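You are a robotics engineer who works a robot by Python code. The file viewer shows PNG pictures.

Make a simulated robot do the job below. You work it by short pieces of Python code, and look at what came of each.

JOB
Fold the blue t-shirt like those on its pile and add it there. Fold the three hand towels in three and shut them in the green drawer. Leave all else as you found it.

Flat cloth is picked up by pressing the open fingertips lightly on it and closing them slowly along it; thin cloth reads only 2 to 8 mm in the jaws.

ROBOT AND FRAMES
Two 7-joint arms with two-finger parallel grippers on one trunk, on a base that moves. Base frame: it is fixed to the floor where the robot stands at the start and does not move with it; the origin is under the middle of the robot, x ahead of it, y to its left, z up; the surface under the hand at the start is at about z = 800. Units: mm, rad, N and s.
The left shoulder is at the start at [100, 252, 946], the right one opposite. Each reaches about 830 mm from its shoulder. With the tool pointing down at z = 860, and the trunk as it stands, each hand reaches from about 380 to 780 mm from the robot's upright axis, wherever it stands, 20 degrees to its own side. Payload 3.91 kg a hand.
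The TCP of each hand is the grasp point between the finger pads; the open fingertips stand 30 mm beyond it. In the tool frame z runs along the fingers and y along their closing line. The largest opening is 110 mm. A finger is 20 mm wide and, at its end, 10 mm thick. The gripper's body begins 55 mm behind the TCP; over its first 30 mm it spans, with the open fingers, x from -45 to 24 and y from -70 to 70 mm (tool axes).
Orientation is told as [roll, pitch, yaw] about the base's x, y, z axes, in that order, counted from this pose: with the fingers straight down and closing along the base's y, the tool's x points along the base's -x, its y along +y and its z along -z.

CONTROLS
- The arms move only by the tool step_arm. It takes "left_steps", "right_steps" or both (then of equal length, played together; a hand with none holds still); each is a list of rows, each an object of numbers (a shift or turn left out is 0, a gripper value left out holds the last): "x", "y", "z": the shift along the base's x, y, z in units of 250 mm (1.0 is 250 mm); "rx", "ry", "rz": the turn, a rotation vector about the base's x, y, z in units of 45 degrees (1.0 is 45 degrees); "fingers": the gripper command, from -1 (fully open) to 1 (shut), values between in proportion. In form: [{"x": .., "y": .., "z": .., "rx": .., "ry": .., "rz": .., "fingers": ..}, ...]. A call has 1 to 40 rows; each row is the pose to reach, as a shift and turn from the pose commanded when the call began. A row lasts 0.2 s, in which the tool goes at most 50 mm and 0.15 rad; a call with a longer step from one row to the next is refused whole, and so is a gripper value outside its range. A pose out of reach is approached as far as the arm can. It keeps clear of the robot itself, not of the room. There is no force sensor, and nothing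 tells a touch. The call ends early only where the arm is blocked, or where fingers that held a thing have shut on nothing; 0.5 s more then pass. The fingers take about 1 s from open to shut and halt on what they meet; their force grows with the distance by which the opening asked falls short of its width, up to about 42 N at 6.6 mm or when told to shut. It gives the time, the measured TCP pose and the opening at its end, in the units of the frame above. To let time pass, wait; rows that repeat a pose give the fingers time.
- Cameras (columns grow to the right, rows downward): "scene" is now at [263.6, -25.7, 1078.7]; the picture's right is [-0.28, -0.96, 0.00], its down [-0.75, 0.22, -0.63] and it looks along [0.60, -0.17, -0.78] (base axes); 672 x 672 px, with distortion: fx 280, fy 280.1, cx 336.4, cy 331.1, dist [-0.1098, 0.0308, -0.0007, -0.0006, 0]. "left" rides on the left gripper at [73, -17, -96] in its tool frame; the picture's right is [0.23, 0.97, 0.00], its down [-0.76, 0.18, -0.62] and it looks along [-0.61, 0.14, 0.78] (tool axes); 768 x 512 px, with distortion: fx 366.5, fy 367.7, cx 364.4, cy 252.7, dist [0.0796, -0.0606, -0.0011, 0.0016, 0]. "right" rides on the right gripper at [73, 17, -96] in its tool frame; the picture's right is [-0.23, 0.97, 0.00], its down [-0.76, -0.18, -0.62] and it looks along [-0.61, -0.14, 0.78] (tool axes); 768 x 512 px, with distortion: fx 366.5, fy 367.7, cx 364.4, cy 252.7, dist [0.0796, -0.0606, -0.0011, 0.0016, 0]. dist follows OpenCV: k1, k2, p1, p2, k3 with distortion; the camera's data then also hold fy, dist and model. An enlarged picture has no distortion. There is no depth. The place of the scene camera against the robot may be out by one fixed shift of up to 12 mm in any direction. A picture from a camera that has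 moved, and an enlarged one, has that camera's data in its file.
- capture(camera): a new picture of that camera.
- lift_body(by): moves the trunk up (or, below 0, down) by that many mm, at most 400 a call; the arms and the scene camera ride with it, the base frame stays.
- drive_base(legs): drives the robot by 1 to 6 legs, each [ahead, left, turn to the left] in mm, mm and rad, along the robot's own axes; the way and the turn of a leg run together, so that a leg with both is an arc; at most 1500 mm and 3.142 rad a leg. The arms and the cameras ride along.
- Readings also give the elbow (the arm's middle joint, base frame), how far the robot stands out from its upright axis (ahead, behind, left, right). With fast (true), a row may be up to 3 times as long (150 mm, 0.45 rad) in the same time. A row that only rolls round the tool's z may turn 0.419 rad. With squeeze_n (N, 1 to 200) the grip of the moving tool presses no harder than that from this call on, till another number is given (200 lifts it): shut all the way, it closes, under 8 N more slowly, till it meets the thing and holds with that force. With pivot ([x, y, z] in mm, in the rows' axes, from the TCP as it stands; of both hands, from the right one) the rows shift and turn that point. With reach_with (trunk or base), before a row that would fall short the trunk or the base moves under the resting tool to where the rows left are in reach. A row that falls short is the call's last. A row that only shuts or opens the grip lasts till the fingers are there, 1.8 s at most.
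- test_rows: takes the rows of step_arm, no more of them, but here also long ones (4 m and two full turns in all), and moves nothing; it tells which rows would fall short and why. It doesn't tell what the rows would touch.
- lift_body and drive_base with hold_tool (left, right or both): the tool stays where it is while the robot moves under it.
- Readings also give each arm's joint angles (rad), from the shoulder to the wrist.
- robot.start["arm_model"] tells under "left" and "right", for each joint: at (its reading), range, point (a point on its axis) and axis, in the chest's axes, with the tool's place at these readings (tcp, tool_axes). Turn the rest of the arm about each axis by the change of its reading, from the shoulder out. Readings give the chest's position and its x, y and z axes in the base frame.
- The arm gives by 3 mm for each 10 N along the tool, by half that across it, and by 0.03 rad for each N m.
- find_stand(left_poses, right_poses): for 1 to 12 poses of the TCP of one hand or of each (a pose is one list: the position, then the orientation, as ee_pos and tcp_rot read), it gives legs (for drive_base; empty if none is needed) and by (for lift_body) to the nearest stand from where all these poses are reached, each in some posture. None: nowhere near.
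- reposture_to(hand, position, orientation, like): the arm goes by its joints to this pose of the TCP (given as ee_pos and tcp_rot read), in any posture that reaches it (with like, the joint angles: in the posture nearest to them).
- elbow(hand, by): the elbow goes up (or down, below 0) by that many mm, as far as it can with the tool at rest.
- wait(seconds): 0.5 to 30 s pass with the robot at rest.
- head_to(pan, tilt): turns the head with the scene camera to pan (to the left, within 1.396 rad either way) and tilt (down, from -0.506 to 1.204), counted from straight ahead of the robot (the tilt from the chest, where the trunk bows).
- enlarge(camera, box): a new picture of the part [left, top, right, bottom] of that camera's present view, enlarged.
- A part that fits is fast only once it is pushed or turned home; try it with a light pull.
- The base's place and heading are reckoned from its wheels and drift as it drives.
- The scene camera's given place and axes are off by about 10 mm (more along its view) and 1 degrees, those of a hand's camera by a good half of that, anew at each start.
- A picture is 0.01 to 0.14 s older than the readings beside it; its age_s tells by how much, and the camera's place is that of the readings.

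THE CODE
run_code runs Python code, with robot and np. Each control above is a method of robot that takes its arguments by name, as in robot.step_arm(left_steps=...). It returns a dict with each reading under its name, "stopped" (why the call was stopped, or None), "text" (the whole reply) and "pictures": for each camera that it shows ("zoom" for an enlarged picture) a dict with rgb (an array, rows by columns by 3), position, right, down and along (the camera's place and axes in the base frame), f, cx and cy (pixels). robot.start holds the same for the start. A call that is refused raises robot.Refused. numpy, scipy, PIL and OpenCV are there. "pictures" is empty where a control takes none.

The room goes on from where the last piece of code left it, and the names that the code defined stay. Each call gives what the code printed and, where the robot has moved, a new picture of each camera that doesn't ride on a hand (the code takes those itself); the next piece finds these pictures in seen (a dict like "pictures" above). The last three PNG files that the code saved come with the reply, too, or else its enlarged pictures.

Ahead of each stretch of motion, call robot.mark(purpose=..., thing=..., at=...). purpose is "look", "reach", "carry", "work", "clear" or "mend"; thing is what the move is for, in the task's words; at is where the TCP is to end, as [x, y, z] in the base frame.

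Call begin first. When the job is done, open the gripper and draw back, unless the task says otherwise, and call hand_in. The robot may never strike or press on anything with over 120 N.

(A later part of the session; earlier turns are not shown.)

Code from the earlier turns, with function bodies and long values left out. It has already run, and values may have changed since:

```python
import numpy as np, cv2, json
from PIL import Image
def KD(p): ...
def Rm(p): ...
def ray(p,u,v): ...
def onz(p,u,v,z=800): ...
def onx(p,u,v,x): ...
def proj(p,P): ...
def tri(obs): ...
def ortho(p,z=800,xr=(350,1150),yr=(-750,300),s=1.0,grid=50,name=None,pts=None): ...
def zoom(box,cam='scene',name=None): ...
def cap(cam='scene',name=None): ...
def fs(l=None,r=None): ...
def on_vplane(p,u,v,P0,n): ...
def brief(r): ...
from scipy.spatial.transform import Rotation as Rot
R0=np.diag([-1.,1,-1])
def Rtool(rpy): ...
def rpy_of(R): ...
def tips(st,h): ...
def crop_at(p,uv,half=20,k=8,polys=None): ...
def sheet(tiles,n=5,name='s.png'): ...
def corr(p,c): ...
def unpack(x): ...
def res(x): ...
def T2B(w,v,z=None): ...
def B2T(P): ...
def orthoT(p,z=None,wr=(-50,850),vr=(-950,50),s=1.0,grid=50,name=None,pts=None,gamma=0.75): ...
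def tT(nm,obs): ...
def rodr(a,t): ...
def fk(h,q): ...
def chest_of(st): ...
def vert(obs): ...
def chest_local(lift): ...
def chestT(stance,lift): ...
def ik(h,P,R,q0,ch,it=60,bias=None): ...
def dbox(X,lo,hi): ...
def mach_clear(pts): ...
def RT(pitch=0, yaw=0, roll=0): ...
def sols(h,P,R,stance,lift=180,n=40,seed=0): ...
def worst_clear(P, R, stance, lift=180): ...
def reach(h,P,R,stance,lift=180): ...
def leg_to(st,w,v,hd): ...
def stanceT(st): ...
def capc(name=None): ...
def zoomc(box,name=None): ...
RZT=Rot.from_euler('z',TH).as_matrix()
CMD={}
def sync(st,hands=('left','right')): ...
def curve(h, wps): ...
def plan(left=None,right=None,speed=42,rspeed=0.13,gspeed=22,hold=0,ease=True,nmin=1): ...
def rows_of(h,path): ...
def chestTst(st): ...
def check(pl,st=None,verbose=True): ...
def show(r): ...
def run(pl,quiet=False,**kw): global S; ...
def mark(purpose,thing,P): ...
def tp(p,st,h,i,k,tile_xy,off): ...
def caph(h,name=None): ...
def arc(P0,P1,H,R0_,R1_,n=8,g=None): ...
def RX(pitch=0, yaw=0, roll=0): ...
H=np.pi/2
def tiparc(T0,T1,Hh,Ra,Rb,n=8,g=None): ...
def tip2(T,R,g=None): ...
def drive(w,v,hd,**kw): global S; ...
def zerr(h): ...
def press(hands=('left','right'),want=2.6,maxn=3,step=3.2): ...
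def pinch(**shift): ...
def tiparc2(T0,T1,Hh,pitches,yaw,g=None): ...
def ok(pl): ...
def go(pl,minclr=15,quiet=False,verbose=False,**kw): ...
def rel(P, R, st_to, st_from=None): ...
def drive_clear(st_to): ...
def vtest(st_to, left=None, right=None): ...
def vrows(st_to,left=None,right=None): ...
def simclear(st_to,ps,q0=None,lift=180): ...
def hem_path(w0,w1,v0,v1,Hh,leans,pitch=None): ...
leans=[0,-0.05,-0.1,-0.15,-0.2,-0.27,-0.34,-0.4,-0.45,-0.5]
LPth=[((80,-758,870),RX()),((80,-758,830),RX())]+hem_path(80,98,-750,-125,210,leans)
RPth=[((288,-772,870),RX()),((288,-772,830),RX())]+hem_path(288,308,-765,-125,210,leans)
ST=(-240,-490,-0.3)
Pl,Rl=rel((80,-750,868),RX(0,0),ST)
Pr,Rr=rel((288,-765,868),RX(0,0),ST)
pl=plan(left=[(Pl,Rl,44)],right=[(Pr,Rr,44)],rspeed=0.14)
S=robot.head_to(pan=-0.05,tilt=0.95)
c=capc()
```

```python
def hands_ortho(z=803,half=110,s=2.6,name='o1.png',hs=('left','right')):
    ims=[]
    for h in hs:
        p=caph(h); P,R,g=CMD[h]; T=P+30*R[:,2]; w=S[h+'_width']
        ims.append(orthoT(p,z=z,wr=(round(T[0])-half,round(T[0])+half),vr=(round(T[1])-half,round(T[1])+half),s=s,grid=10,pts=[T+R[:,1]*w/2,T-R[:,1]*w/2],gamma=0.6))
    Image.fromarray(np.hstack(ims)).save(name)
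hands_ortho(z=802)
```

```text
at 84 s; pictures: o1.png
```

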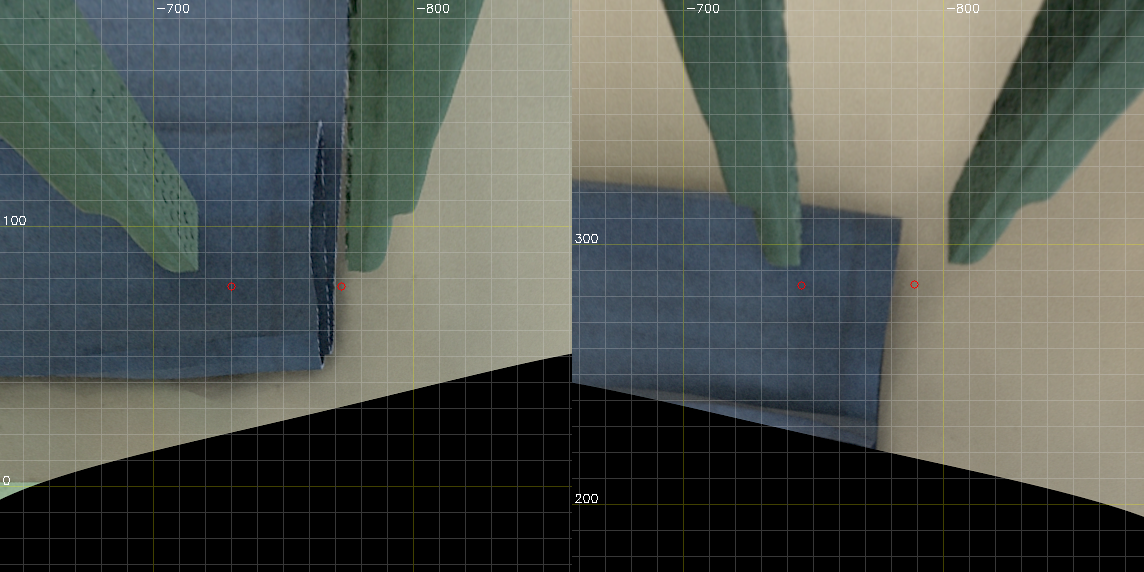

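```python
pl=plan(left=[tip2((74,-750,815),RX(0,0,0.08)),tip2((73,-750,800),RX(0,0,0.08))],right=[tip2((284,-760,812),RX(0,-0.1,0.08)),tip2((284,-760,796),RX(0,-0.1,0.08))],speed=14,hold=1)
go(pl,verbose=True)
press()
pinch(left=(0,9,0),right=(0,9,0))
HL=caph('left','l.png');HR=caph('right','r.png')
```

```text
left 6 rows; ik err 0.0 machine clear 247 elbow end [ 151. -471. 1051.] min z 1051 q [ 1.85 -0.26 -1.67  1.34  1.41 -1.56  1.92]
right 6 rows; ik err 0.0 machine clear 33 elbow end [  14. -925. 1043.] min z 1043 q [ 1.81  0.35 -1.48  1.25  1.41 -1.46  0.69]
every row is in reach
t 85.4 stopped None
left [  72.3 -753.4  831.7] err [-0.7 -1.   1.8] rerr 0.003 w 42.5 elbow [ 150. -471. 1050.] q [ 1.84 -0.26 -1.66  1.34  1.4  -1.57  1.92] 
right [ 283.4 -763.2  827.7] err [-0.6 -0.8  1.8] rerr 0.005 w 43.4 elbow [  13. -926. 1042.] q [ 1.81  0.35 -1.47  1.25  1.41 -1.46  0.68] clr 33
stance [-245.535 -489.34    -0.305] chest z 1129.9
press {'left': (831.7, np.float64(2.6)), 'right': (827.5, np.float64(2.4))}
t 88.0 stopped None
left [  71.8 -745.3  832.6] err [-1.2 -1.9  3.5] rerr 0.004 w 6.5 elbow [ 155. -465. 1049.] q [ 1.84 -0.24 -1.66  1.38  1.4  -1.57  1.94] 
right [ 283.6 -753.9  828.5] err [-0.4 -0.5  3.4] rerr 0.003 w 4.1 elbow [  16. -920. 1041.] q [ 1.81  0.33 -1.46  1.25  1.4  -1.47  0.7 ] clr 36
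stance [-245.634 -489.33    -0.305] chest z 1129.8
at 88 s; pictures: scene, l.png, r.png
```

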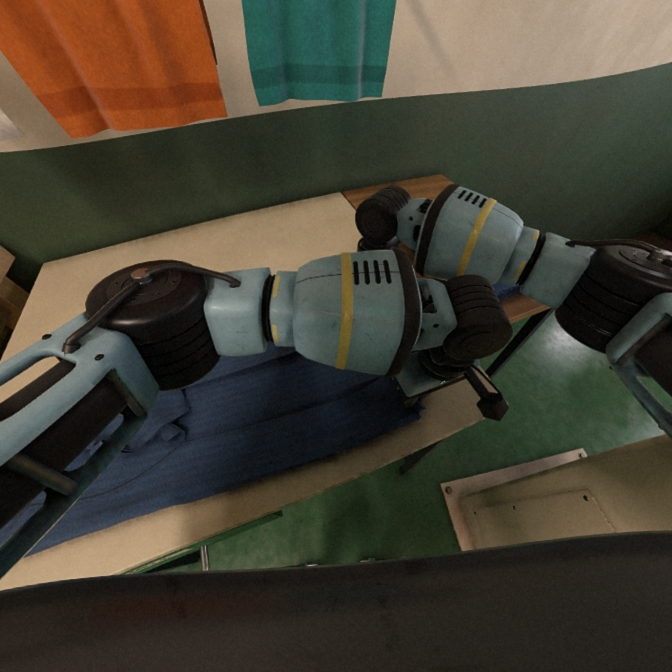

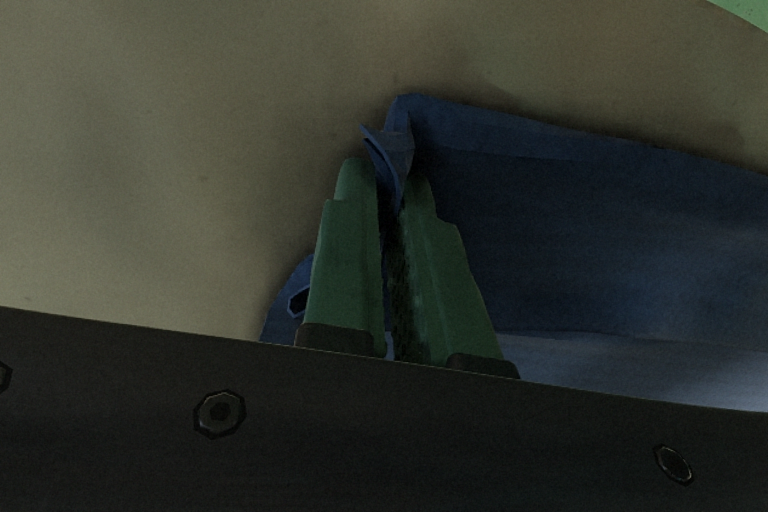

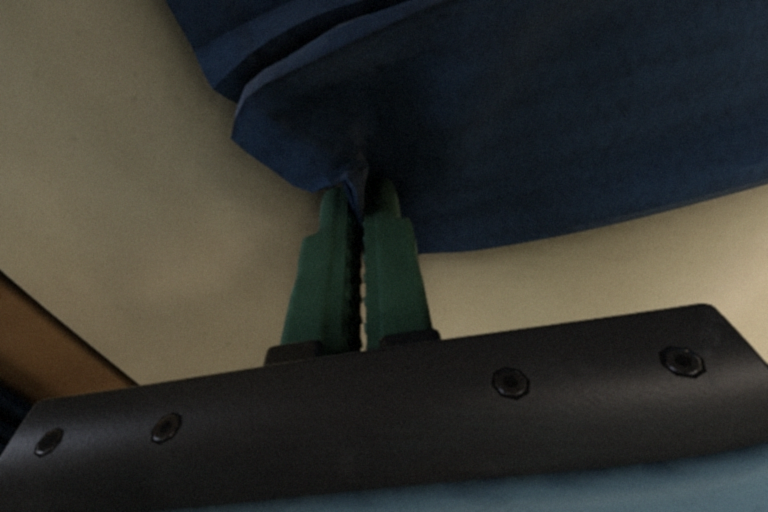

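```python
mark('work','blue t-shirt',(88,-672,1040))
pl=plan(left=[tip2((75,-735,850),RX(0,0,0.05)),tip2((81,-706,935),RX(0,0,0)),tip2((86,-672,1010),RX(0,0,0))],
        right=[tip2((287,-742,847),RX(0,-0.06,0.05)),tip2((293,-710,932),RX(0,0,0)),tip2((298,-675,1007),RX(0,0,0))],speed=26)
go(pl,verbose=True)
c=capc(); orthoT(c,z=803,name='o1.png',s=1.1,wr=(-50,600));
HL=caph('left','l.png');HR=caph('right','r.png')
```

```text
left 11 rows; ik err 0.0 machine clear 253 elbow end [ 200. -396. 1151.] min z 1053 q [ 2.13  0.   -1.31  1.73  1.68 -1.82  2.06]
right 11 rows; ik err 0.0 machine clear 37 elbow end [  56. -852. 1156.] min z 1045 q [ 2.15  0.1  -1.36  1.13  1.56 -1.81  0.73]
every row is in reach
t 90.7 stopped None
left [  85.3 -672.6 1040.2] err [-0.7 -0.6  0.2] rerr 0.003 w 5.3 elbow [ 199. -392. 1178.] q [ 2.23  0.02 -1.39  1.73  1.76 -1.73  2.05] 
right [ 297.5 -676.2 1037. ] err [-0.5 -1.2  0. ] rerr 0.003 w 4.0 elbow [  56. -854. 1157.] q [ 2.17  0.1  -1.37  1.14  1.58 -1.8   0.74] clr 67
stance [-245.535 -489.34    -0.305] chest z 1127.1
at 91 s; pictures: scene, o1.png, l.png, r.png
```

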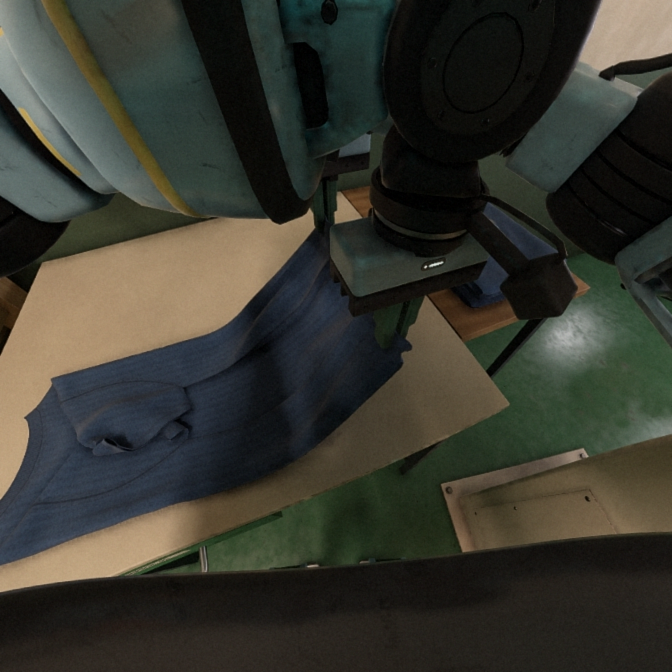

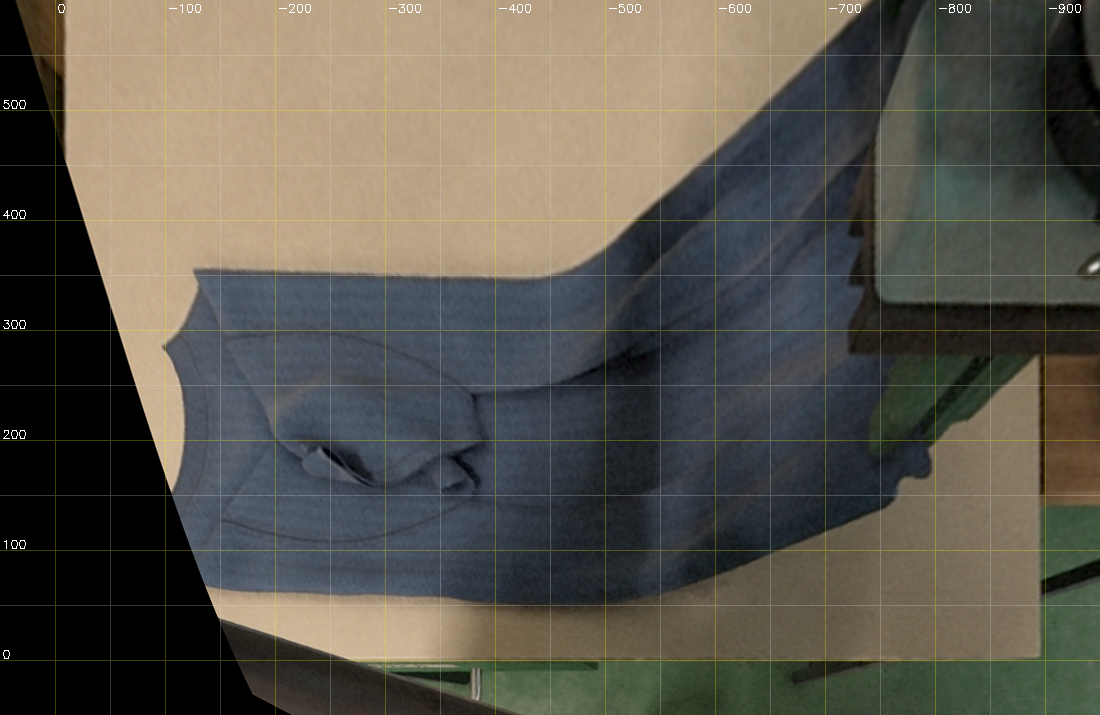

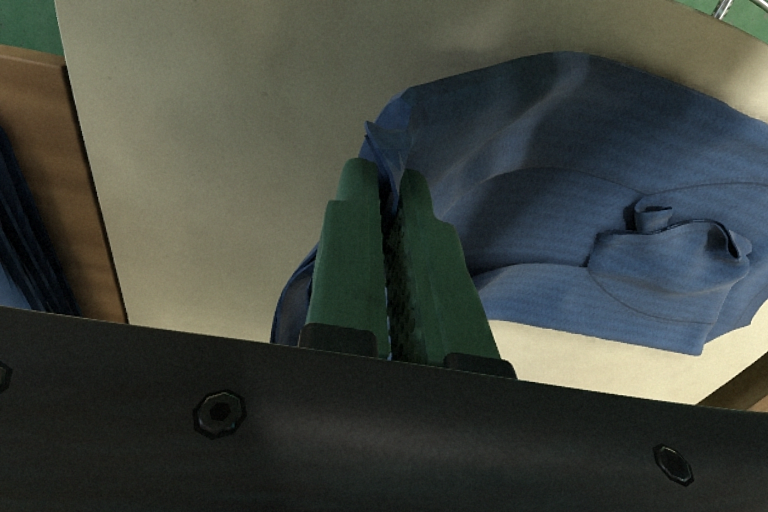

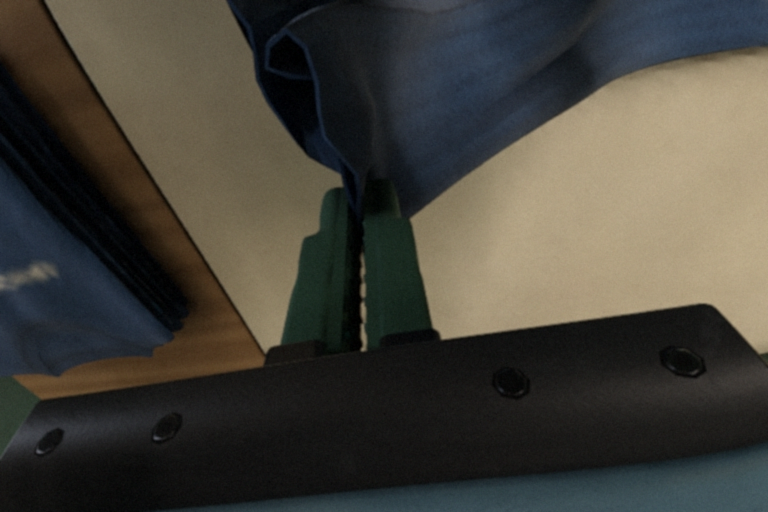

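```python
def laydown(w,v0,z0,v1,z1,lean,pitch=0,n=5,w1=None):
    w1=w if w1 is None else w1
    return [tip2((w+(w1-w)*s,v0+(v1-v0)*s,z0+(z1-z0)*s),RX(pitch*s,0,lean*s))[:2] for s in np.linspace(0,1,n)]
for ST in [(-245,-520,0.1),(-250,-500,0.15),(-260,-480,0.05),(-240,-500,0.2),(-270,-500,0.1),(-240,-480,0.1)]:
  for lean in (-0.45,):
    t=vrows(ST,laydown(86,-672,1010,-470,825,lean,w1=95),laydown(298,-675,1007,-470,822,lean,w1=310,pitch=0.1))
    print(ST,lean,t[:260].replace('\n',' | '))
```

```text
(-245, -520, 0.1) -0.45 left hand would fall short: row 1 (row 1: the arm would meet the robot's body; short by 37.0 mm and 0.122 rad; another posture of the arm reaches the last pose; with reach_with the robot looks for a place from which the rows are in reach)
(-250, -500, 0.15) -0.45 left hand would fall short: row 1, 2 (row 1: the arm would meet the robot's body; short by 74.0 mm and 0.209 rad; another posture of the arm reaches the last pose; with reach_with the robot looks for a place from which the rows are in reach)
(-260, -480, 0.05) -0.45 left hand would fall short: row 1, 2 (row 1: the arm would meet the robot's body; short by 57.0 mm and 0.14 rad; another posture of the arm reaches the last pose; with reach_with the robot looks for a place from which the rows are in reach)
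(-240, -500, 0.2) -0.45 left hand would fall short: row 1, 2 (row 1: the arm would meet the robot's body; short by 94.0 mm and 0.262 rad; another posture of the arm reaches the last pose; with reach_with the robot looks for a place from which the rows are in reach)
(-270, -500, 0.1) -0.45 left hand would fall short: row 1, 2 (row 1: the arm would meet the robot's body; short by 55.0 mm and 0.175 rad; another posture of the arm reaches the last pose; with reach_with the robot looks for a place from which the rows are in reach)
(-240, -480, 0.1) -0.45 left hand would fall short: row 1, 2 (row 1: the arm would meet the robot's body; short by 79.0 mm and 0.192 rad; another posture of the arm reaches the last pose; with reach_with the robot looks for a place from which the rows are in reach)
at 91 s; pictures: scene
```

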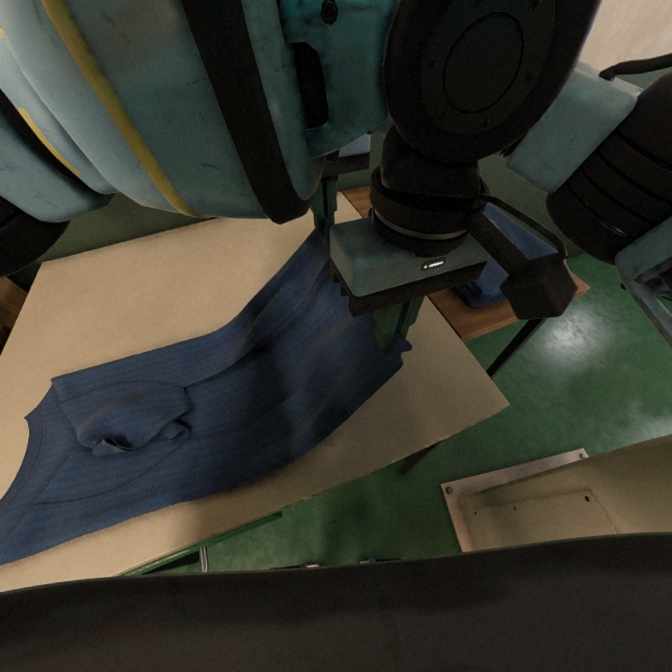

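```python
mark('work','blue t-shirt',(95,-158,850))
a=stanceT(S)
drive(a[0],a[1]+290,a[2])
c=capc(); orthoT(c,z=803,name='o1.png',s=1.1,wr=(-50,600));
HL=caph('left','l.png');HR=caph('right','r.png')
```

```text
t 94.4 stopped None
left [  91.3 -382.9 1039.8] err [0. 0. 0.] rerr 0.0 w 5.3 elbow [ 202. -101. 1177.] q [ 2.23  0.02 -1.39  1.73  1.76 -1.73  2.05] 
right [ 303.4 -383.6 1037.2] err [0. 0. 0.] rerr 0.0 w 4.0 elbow [  63. -564. 1157.] q [ 2.17  0.1  -1.37  1.14  1.58 -1.8   0.74] clr 345
stance [-243.493 -202.991   -0.296] chest z 1127.2
at 95 s; pictures: scene, o1.png, l.png, r.png
```

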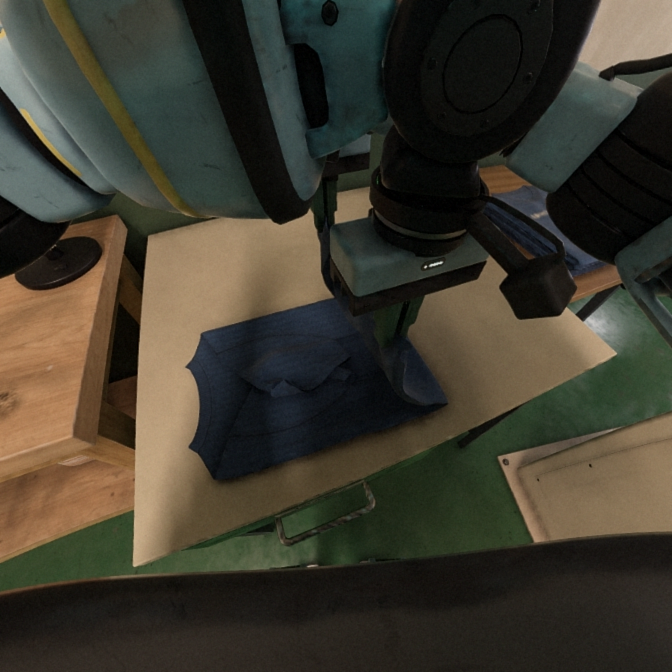

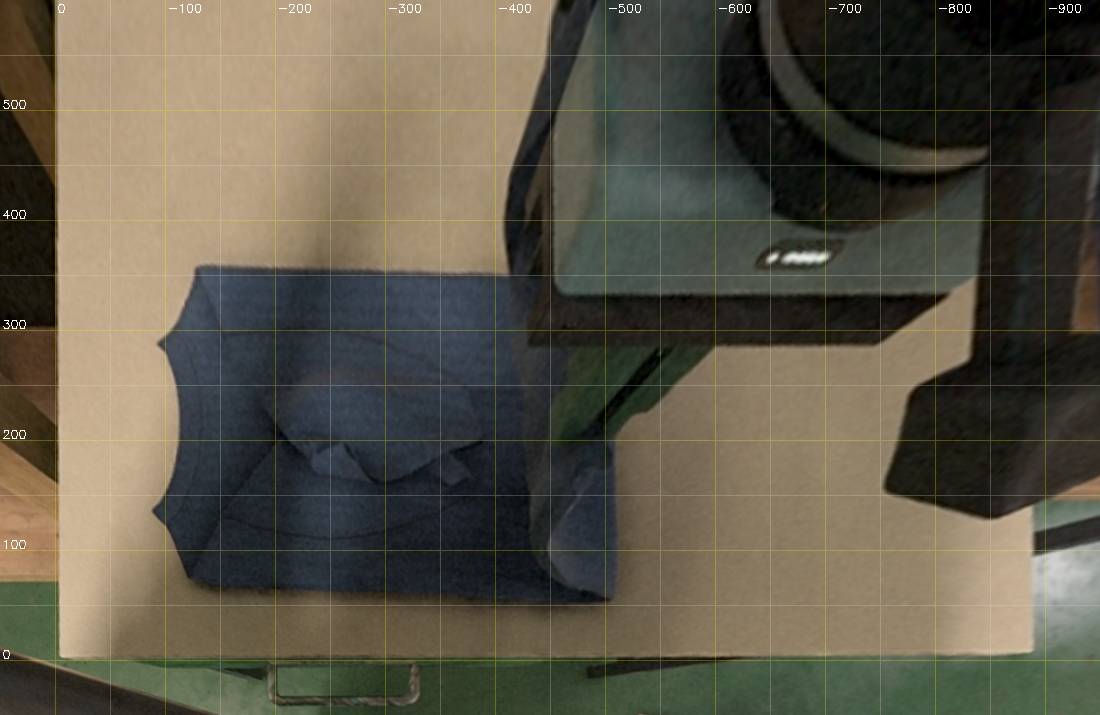

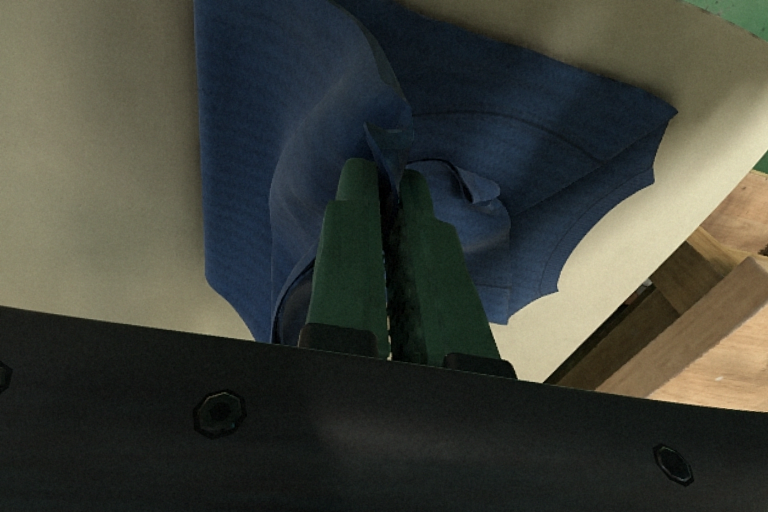

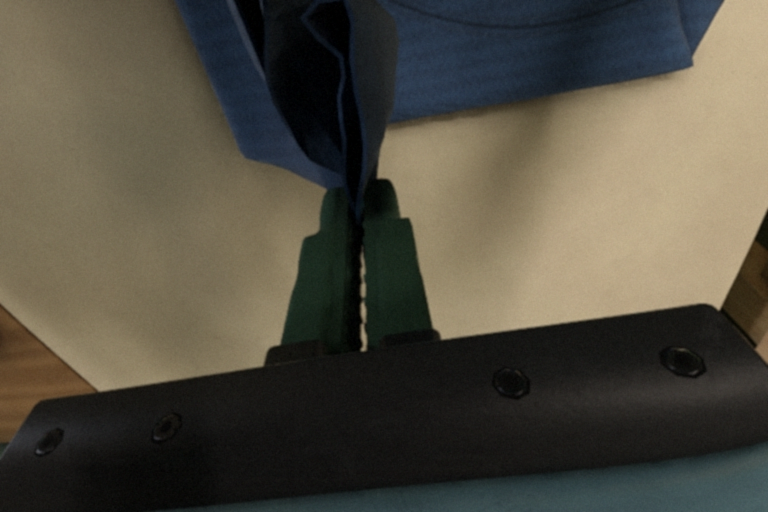

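```python
pl=plan(left=[tip2((97,-295,945),RX(0,0,-0.03))],right=[tip2((312,-299,942),RX(0.05,0,-0.03))],speed=30)
go(pl,verbose=True)
for ST in [(-250,-170,0.0),(-250,-170,0.1),(-240,-190,0.1),(-260,-150,0.0),(-240,-200,0.15),(-270,-140,0.05)]:
    t=vrows(ST,laydown(97,-295,945,-152,825,-0.5,w1=104),laydown(312,-299,942,-160,822,-0.5,w1=322,pitch=0.12))
    print(ST,t[:260].replace('\n',' | '))
```

```text
left 6 rows; ik err 0.0 machine clear 561 elbow end [ 228.  -11. 1135.] min z 1135 q [ 2.11  0.3  -1.46  2.1   1.65 -1.63  2.11]
right 6 rows; ik err 0.0 machine clear 349 elbow end [  79. -504. 1128.] min z 1128 q [ 2.09 -0.08 -1.45  1.08  1.48 -1.67  0.85]
every row is in reach
t 96.7 stopped None
left [  96.3 -294.   974.4] err [-0.7  0.1 -0.6] rerr 0.006 w 5.3 elbow [ 228.  -12. 1132.] q [ 2.1   0.3  -1.45  2.1   1.65 -1.64  2.11] 
right [ 309.6 -298.5  972.1] err [-0.9 -0.4  0.2] rerr 0.005 w 4.0 elbow [  79. -506. 1124.] q [ 2.08 -0.08 -1.43  1.09  1.45 -1.68  0.86] clr 358
stance [-243.474 -202.792   -0.296] chest z 1127.2
(-250, -170, 0.0) every row is in reach
(-250, -170, 0.1) every row is in reach
(-240, -190, 0.1) every row is in reach
(-260, -150, 0.0) every row is in reach
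(-240, -200, 0.15) every row is in reach
(-270, -140, 0.05) left hand would fall short: row 1 (row 1: the arm would meet the robot's body; short by 8.0 mm and 0.017 rad; another posture of the arm reaches the last pose; with reach_with the robot looks for a place from which the rows are in reach)
at 97 s; pictures: scene
```

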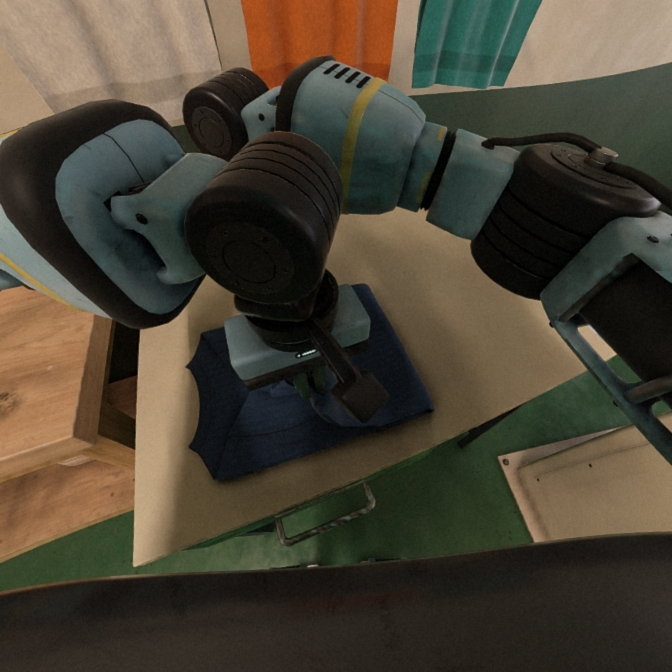

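```python
drive(-243,-192,0.1,hold_tool='both')
c=capc(); orthoT(c,z=803,name='o1.png',s=1.1,wr=(-50,600));
HL=caph('left','l.png');HR=caph('right','r.png')
```

```text
t 100.7 stopped None
left [  96.7 -296.2  974.5] err [0. 0. 0.] rerr 0.0 w 5.3 elbow [ 131.   15. 1136.] q [ 2.11 -0.16 -1.47  1.71  1.62 -1.63  1.78] 
right [ 309.6 -301.2  972.1] err [0. 0. 0.] rerr 0.0 w 4.0 elbow [ 156. -565. 1115.] q [ 2.04  0.58 -1.41  1.67  1.5  -1.73  1.18] clr 388
stance [-243.594 -187.509    0.095] chest z 1127.0
at 101 s; pictures: scene, o1.png, l.png, r.png
```

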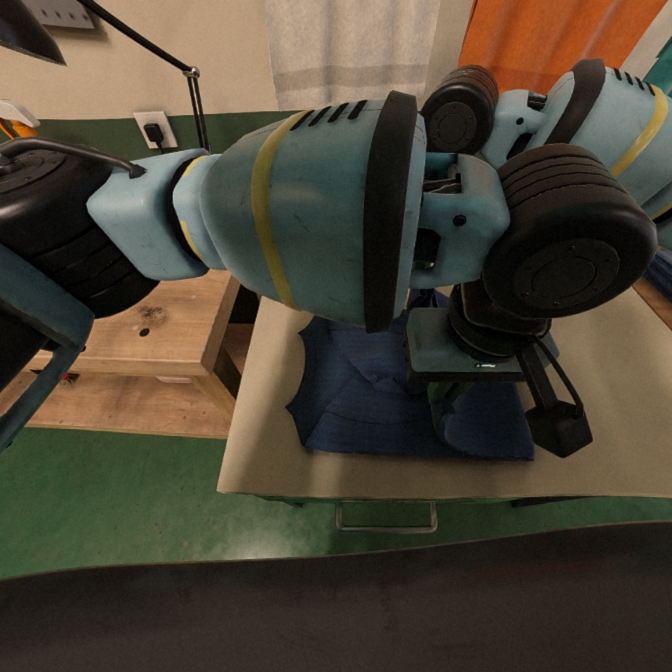

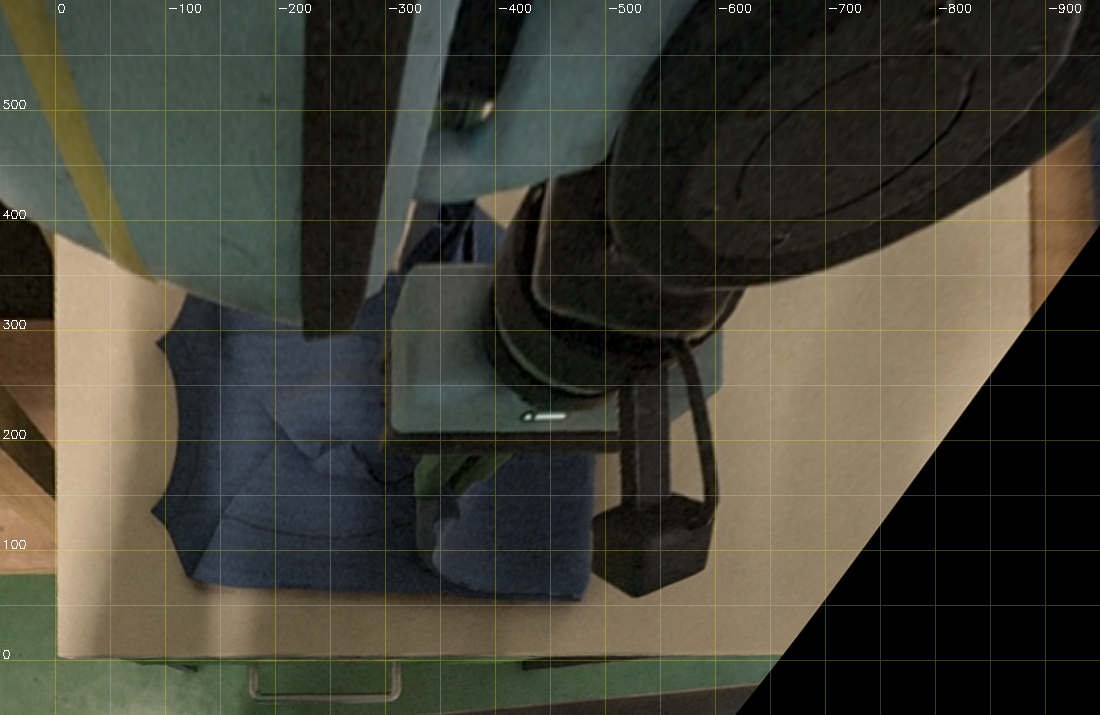

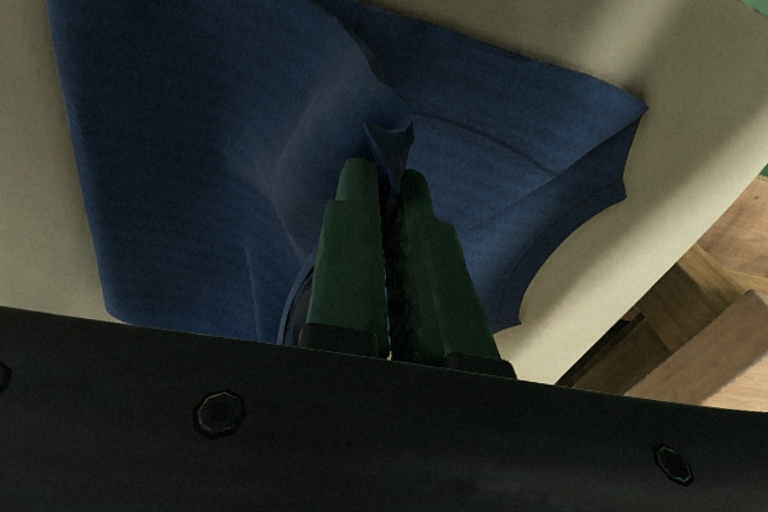

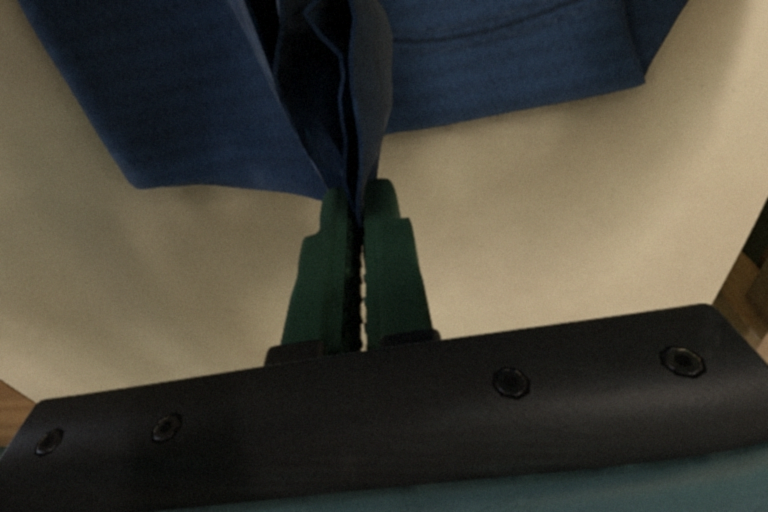

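```python
la=[(P,R) for P,R in laydown(97,-296,945,-143,820,-0.5,w1=104)][1:]
ra=[(P,R) for P,R in laydown(311,-301,942,-150,817,-0.5,w1=318,pitch=0.1)][1:]
for L_ in (la,ra):
    for i in (0,1,2): L_[i][0][2]+=[8,12,10][i]
go(plan(left=la,right=ra,speed=26),verbose=True)
c=capc(); orthoT(c,z=806,name='o1.png',s=1.1,wr=(-50,600));
HL=caph('left','l.png');HR=caph('right','r.png')
```

```text
left 10 rows; ik err 0.0 machine clear 650 elbow end [  49.  266. 1018.] min z 1018 q [ 1.71  0.65 -1.55  2.23  1.27 -1.09  1.47]
right 10 rows; ik err 0.0 machine clear 393 elbow end [ 155. -313. 1069.] min z 1069 q [ 1.93 -0.2  -1.74  0.88  1.27 -1.8   1.16]
every row is in reach
t 103.3 stopped None
left [ 104.  -128.2  846. ] err [-0.   0.4 -0.3] rerr 0.005 w 5.4 elbow [  48.  267. 1015.] q [ 1.7   0.65 -1.54  2.23  1.26 -1.1   1.47] 
right [ 315.1 -134.8  842.7] err [ 0.1  0.9 -0.5] rerr 0.005 w 4.0 elbow [ 155. -313. 1067.] q [ 1.92 -0.19 -1.73  0.89  1.26 -1.8   1.16] clr 404
stance [-243.594 -187.509    0.095] chest z 1126.7
at 103 s; pictures: scene, o1.png, l.png, r.png
```

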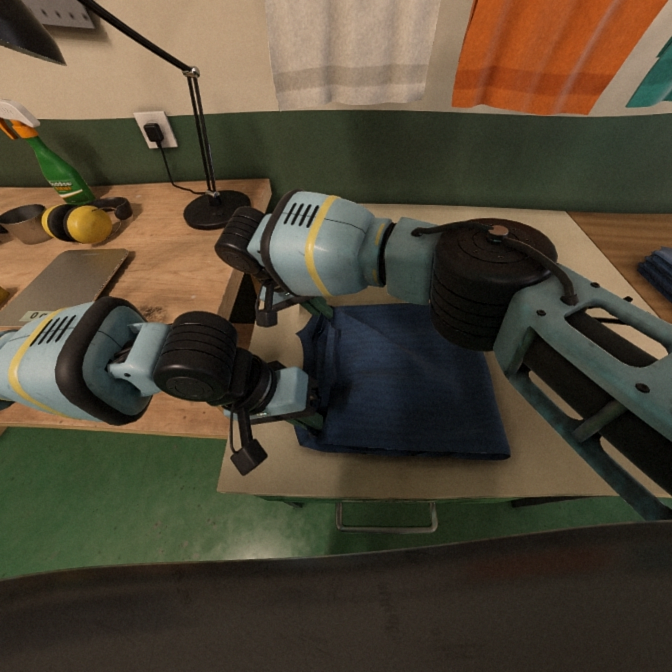

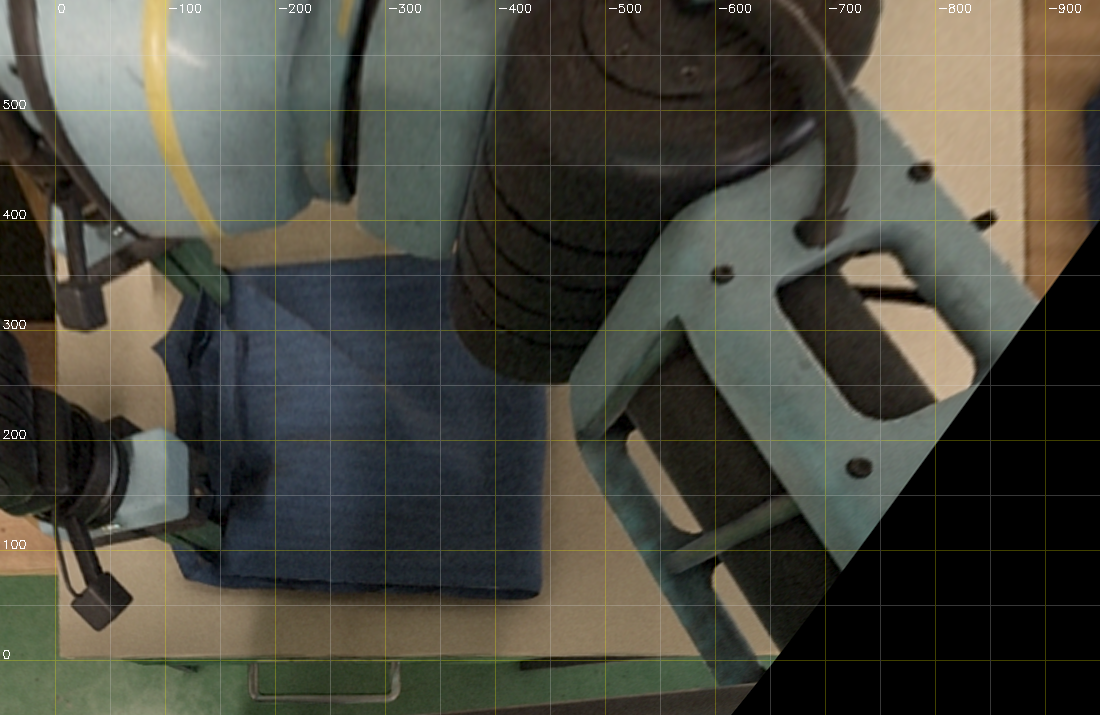

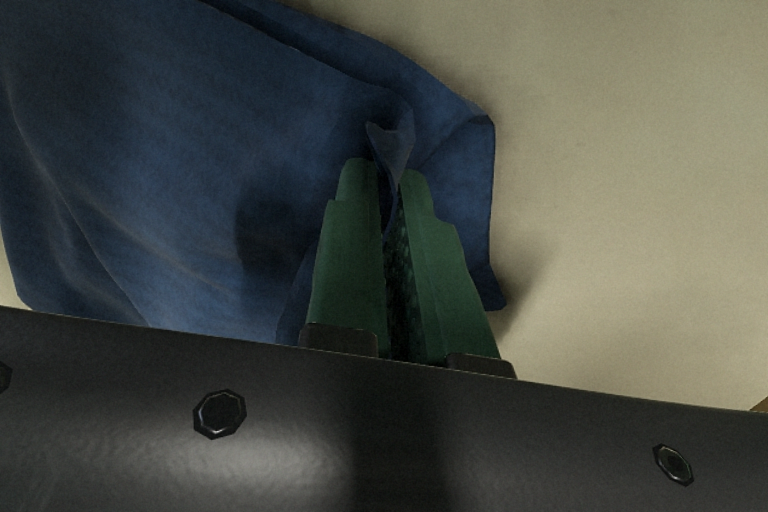

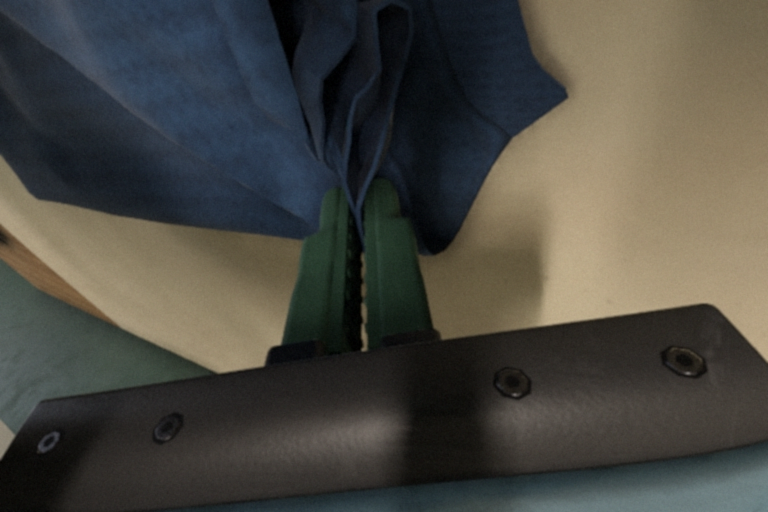

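```python
mark('clear','blue t-shirt',(104,-110,900))
pl=plan(left=[tip2((104,-140,820),RX(0,0,-0.5),20),tip2((104,-134,821),RX(0,0,-0.5),26),tip2((104,-105,826),RX(0,0,-0.42),28),tip2((112,-105,880),RX(0,0,-0.15),36)],
        right=[tip2((318,-147,817),RX(0.1,0,-0.5),20),tip2((318,-141,818),RX(0.1,0,-0.5),26),tip2((318,-112,823),RX(0.1,0,-0.42),28),tip2((318,-118,880),RX(0.05,0,-0.15),36)],speed=16,gspeed=9)
go(pl,verbose=True)
c=capc(); orthoT(c,z=808,name='o1.png',s=1.6,wr=(-20,450),vr=(-550,0));
HL=caph('left','l.png');HR=caph('right','r.png')
```

```text
left 10 rows; ik err 0.0 machine clear 847 elbow end [  87.  235. 1084.] min z 1016 q [ 1.95  0.53 -1.52  2.22  1.48 -1.47  1.59]
right 10 rows; ik err 0.0 machine clear 404 elbow end [ 174. -364. 1094.] min z 1067 q [ 1.99 -0.04 -1.51  1.1   1.38 -1.71  1.21]
every row is in reach
t 106.5 stopped None
left [ 111.5 -100.5  909.4] err [-0.5  0.  -0.3] rerr 0.005 w 36.1 elbow [  87.  236. 1085.] q [ 1.95  0.53 -1.52  2.22  1.48 -1.47  1.59] 
right [ 316.9 -113.   909.8] err [0.4 0.5 0.2] rerr 0.003 w 36.5 elbow [ 174. -363. 1096.] q [ 2.   -0.04 -1.52  1.09  1.39 -1.71  1.21] clr 404
stance [-243.594 -187.509    0.096] chest z 1126.9
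at 107 s; pictures: scene, o1.png, l.png, r.png
```

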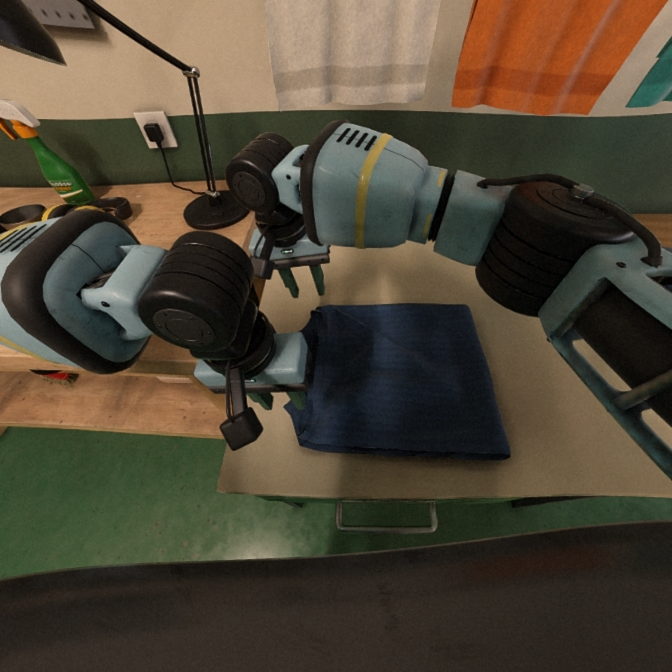

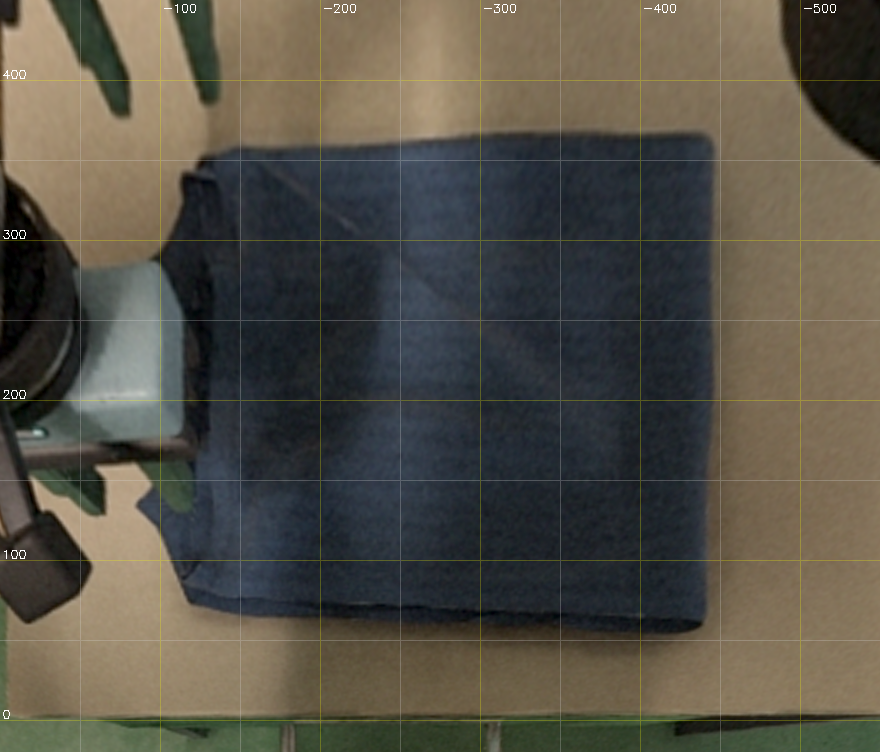

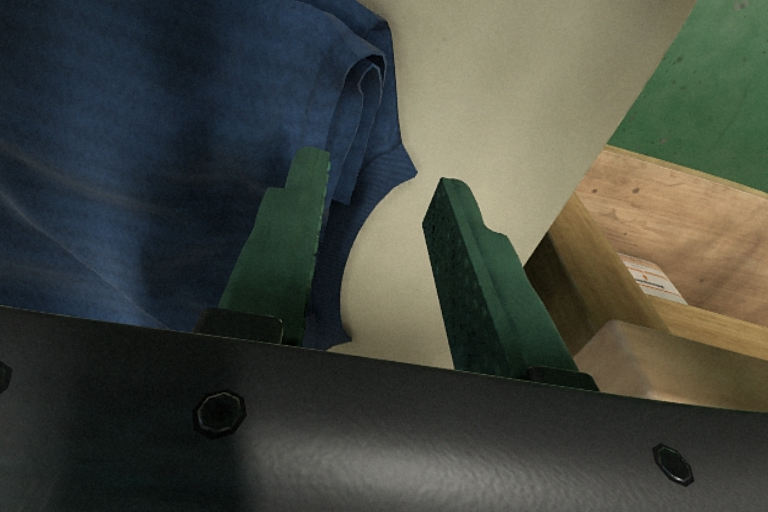

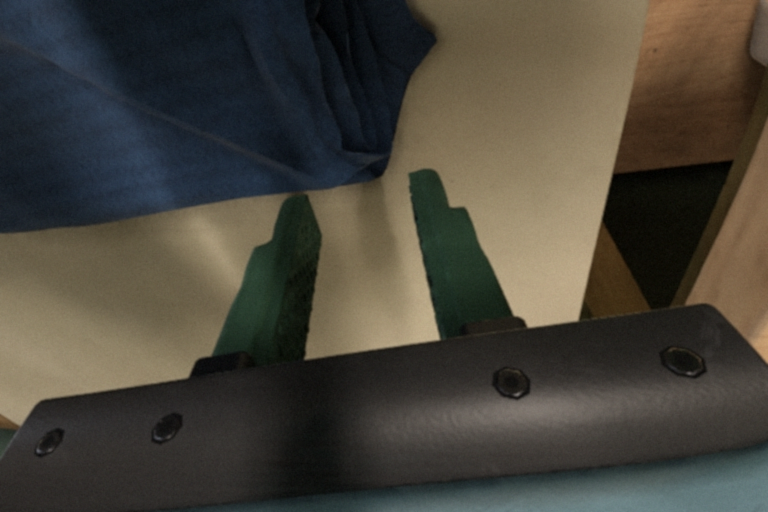

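```python
def RA(p,psi,yaw=H): return Rot.from_euler('z',psi).as_matrix()@RX(p,yaw)
def seg_dist(a,b,c,d,n=10):
    A=np.linspace(a,b,n);B=np.linspace(c,d,n); return np.linalg.norm(A[:,None]-B[None],axis=2).min()
def elbow_circle(h,P,R,st,lift=180,n=36):
    c,Rc=chestT(st,lift); sg=1 if h=='left' else -1
    sh=c+Rc@np.array([20,252*sg,0]); wr=np.array(P)-190*R[:,2]; d=np.linalg.norm(wr-sh)
    if d>630 or d<250: return sh,wr,[]
    a=(334**2-308.7**2+d*d)/(2*d); r=np.sqrt(334**2-a*a); u=(wr-sh)/d; e1=-sg*np.cross(u,[0,0,1]); e1/=np.linalg.norm(e1); e2=np.array([0,0,1.])-u*u[2]; e2/=np.linalg.norm(e2)
    out=[]
    for t in np.linspace(-1.75,0.6,n):
        el=sh+a*u+r*(np.cos(t)*e1+np.sin(t)*e2); ua=Rc.T@(el-sh)/334
        j2=np.arcsin(ua[1]*sg); j6=np.arccos(np.dot((wr-el)/308.7,R[:,2]))
        if j2>-0.33 and j6<1.85: out.append((t,el,j2,j6))
    return sh,wr,out
def tab_clear(el,wr):
    X=np.linspace(el,wr,6)
    return min(dbox(X,np.array([0,-900,760]),np.array([790,0,797])).min(),dbox(X,np.array([145,-1310,760]),np.array([790,-900,797])).min())-70
def mc(sh,el,wr):
    pts=np.zeros((7,3));pts[1]=sh;pts[3]=el;pts[5]=wr; return mach_clear(pts)
VL,VR=-995,-1222
WP=[(525,1165,1.3,-0.75,1.3,-0.55),(425,1065,1.1,-0.75,0.9,-0.4),(325,960,0.85,-0.7,0.6,-0.2),(228,862,0.6,-0.65,0.45,-0.1)]
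res_=[]
for w in (-160,-130,-100,-70):
  for v in (-590,-560,-530,-500):
    for hd in (-0.4,-0.5,-0.6,-0.7,-0.8):
        st=(w,v,hd); sc=[]
        for (tw,tz,pL,aL,pR,aR) in WP:
            Pl,Rl,_=tip2((tw,VL,tz),RA(pL,aL)); Pr,Rr,_=tip2((tw,VR,tz),RA(pR,aR))
            shl,wl,cl=elbow_circle('left',Pl,Rl,st,n=12); shr,wr,cr=elbow_circle('right',Pr,Rr,st,n=16)
            if not cl or not cr: sc.append(-900-(1 if not cl else 0)-(2 if not cr else 0)); continue
            sc.append(round(max(min(mc(shr,el,wr),tab_clear(el,wr),seg_dist(el,wr,cl[len(cl)//2][1],wl)-135) for t,el,_,_ in cr)))
        res_.append((sorted(sc)[0],sorted(sc)[1],st,sc))
res_.sort(key=lambda r:(-r[0],-r[1]))
for r_ in res_[:16]: print(r_[2],r_[3])
```

```text
(-70, -560, -0.7) [37, 32, 24, 18]
(-70, -590, -0.7) [13, 8, 3, -1]
(-70, -590, -0.6) [12, 12, 9, -7]
(-100, -590, -0.6) [2, -3, -7, -19]
(-70, -530, -0.6) [64, 59, 50, -901]
(-70, -560, -0.5) [43, 43, 40, -901]
(-70, -560, -0.6) [41, 36, 31, -901]
(-100, -560, -0.5) [32, 27, 22, -901]
(-70, -590, -0.5) [17, 17, 17, -901]
(-100, -560, -0.6) [26, 22, 14, -901]
(-100, -590, -0.4) [10, 10, 10, -901]
(-130, -560, -0.5) [18, 14, 7, -901]
(-100, -590, -0.5) [3, 3, 1, -901]
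(-130, -590, -0.4) [-2, -2, -5, -901]
(-130, -590, -0.5) [-6, -11, -16, -901]
(-160, -590, -0.4) [-12, -17, -21, -901]
at 107 s; pictures: none, as the robot has not moved
```

```python
def RL(p,lam,yaw=H):
    # lean about the closing axis by lam (fingers to the right), then pitch about the edge
    return Rot.from_euler('y',-p).as_matrix()@Rot.from_euler('x',-lam).as_matrix()@Rot.from_euler('z',yaw).as_matrix()@R0
VL,VR=-997,-1218
WP=[(528,1165,1.3,0.75,1.3,0.6),(428,1065,1.05,0.7,0.95,0.5),(328,962,0.75,0.62,0.65,0.42),(230,862,0.4,0.55,0.4,0.35)]
res_=[]
for w in (-160,-130,-100,-70):
  for v in (-560,-540,-520,-500,-480):
    for hd in (-0.4,-0.5,-0.6,-0.7):
        st=(w,v,hd); sc=[]; ds=[]
        for (tw,tz,pL,aL,pR,aR) in WP:
            Pl,Rl,_=tip2((tw,VL,tz),RL(pL,aL)); Pr,Rr,_=tip2((tw,VR,tz),RL(pR,aR))
            shl,wl,cl=elbow_circle('left',Pl,Rl,st,n=12); shr,wr,cr=elbow_circle('right',Pr,Rr,st,n=16)
            ds.append((round(np.linalg.norm(wl-shl)),round(np.linalg.norm(wr-shr))))
            if not cl or not cr: sc.append(-900-(1 if not cl else 0)-(2 if not cr else 0)); continue
            sc.append(round(max(min(mc(shr,el,wr),tab_clear(el,wr),seg_dist(el,wr,cl[len(cl)//2][1],wl)-135) for t,el,_,_ in cr)))
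        res_.append((sorted(sc)[0],sorted(sc)[1],st,sc,ds))
res_.sort(key=lambda r:(-r[0],-r[1]))
for r_ in res_[:18]: print(r_[2],r_[3],r_[4])
```

```text
(-70, -540, -0.7) [55, 53, 47, 30] [(518, 628), (485, 566), (483, 523), (499, 498)]
(-70, -540, -0.6) [58, 54, 52, 25] [(543, 602), (510, 541), (506, 499), (520, 475)]
(-100, -540, -0.6) [44, 43, 37, 22] [(557, 628), (520, 565), (511, 521), (522, 494)]
(-70, -560, -0.6) [41, 39, 36, 19] [(526, 593), (491, 529), (486, 485), (500, 460)]
(-70, -560, -0.7) [38, 36, 34, 19] [(500, 618), (466, 554), (463, 510), (479, 483)]
(-100, -560, -0.5) [32, 31, 28, 18] [(566, 593), (525, 529), (514, 484), (523, 458)]
(-100, -560, -0.6) [28, 25, 24, 18] [(540, 619), (501, 554), (492, 508), (503, 480)]
(-130, -560, -0.5) [20, 17, 16, 11] [(582, 619), (537, 554), (522, 507), (529, 479)]
(-70, -500, -0.6) [85, 78, 62, -901] [(579, 624), (548, 566), (545, 527), (559, 505)]
(-70, -520, -0.6) [73, 70, 58, -901] [(561, 613), (529, 553), (525, 513), (539, 490)]
(-100, -520, -0.5) [65, 62, 55, -901] [(600, 613), (562, 552), (553, 511), (563, 487)]
(-70, -540, -0.5) [61, 61, 54, -901] [(568, 578), (533, 517), (527, 476), (540, 453)]
(-100, -540, -0.5) [49, 46, 44, -901] [(582, 603), (544, 540), (534, 497), (543, 472)]
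(-70, -560, -0.5) [43, 43, 43, -901] [(551, 567), (514, 505), (508, 462), (520, 438)]
(-130, -540, -0.5) [36, 35, 30, -901] [(598, 629), (556, 565), (541, 520), (548, 493)]
(-130, -560, -0.4) [27, 25, 22, -901] [(607, 595), (561, 530), (545, 484), (549, 457)]
(-160, -560, -0.4) [14, 12, 10, -901] [(624, 621), (575, 555), (555, 508), (557, 478)]
(-130, -540, -0.4) [-901, 40, -901, -901] [(623, 604), (579, 541), (564, 497), (569, 472)]
at 107 s; pictures: none, as the robot has not moved
```

```python
mark('reach','blue t-shirt',(333,-425,835))
ST=(-215,-415,-0.25)
print(drive_clear(ST))
drive(*ST)
c=capc(); orthoT(c,z=808,name='o1.png',s=1.4,wr=(-20,450),vr=(-900,0));
```

```text
157.52019612606955
t 109.2 stopped None
left [ 148.2 -455.8  910.1] err [0. 0. 0.] rerr 0.0 w 36.1 elbow [ 240. -131. 1085.] q [ 1.96  0.53 -1.52  2.22  1.49 -1.47  1.58] 
right [ 336.2 -538.   909.6] err [0. 0. 0.] rerr 0.0 w 36.5 elbow [ 117. -724. 1096.] q [ 2.   -0.04 -1.52  1.09  1.39 -1.71  1.21] clr 151
stance [-212.601 -421.41    -0.259] chest z 1126.9
at 109 s; pictures: scene, o1.png
```

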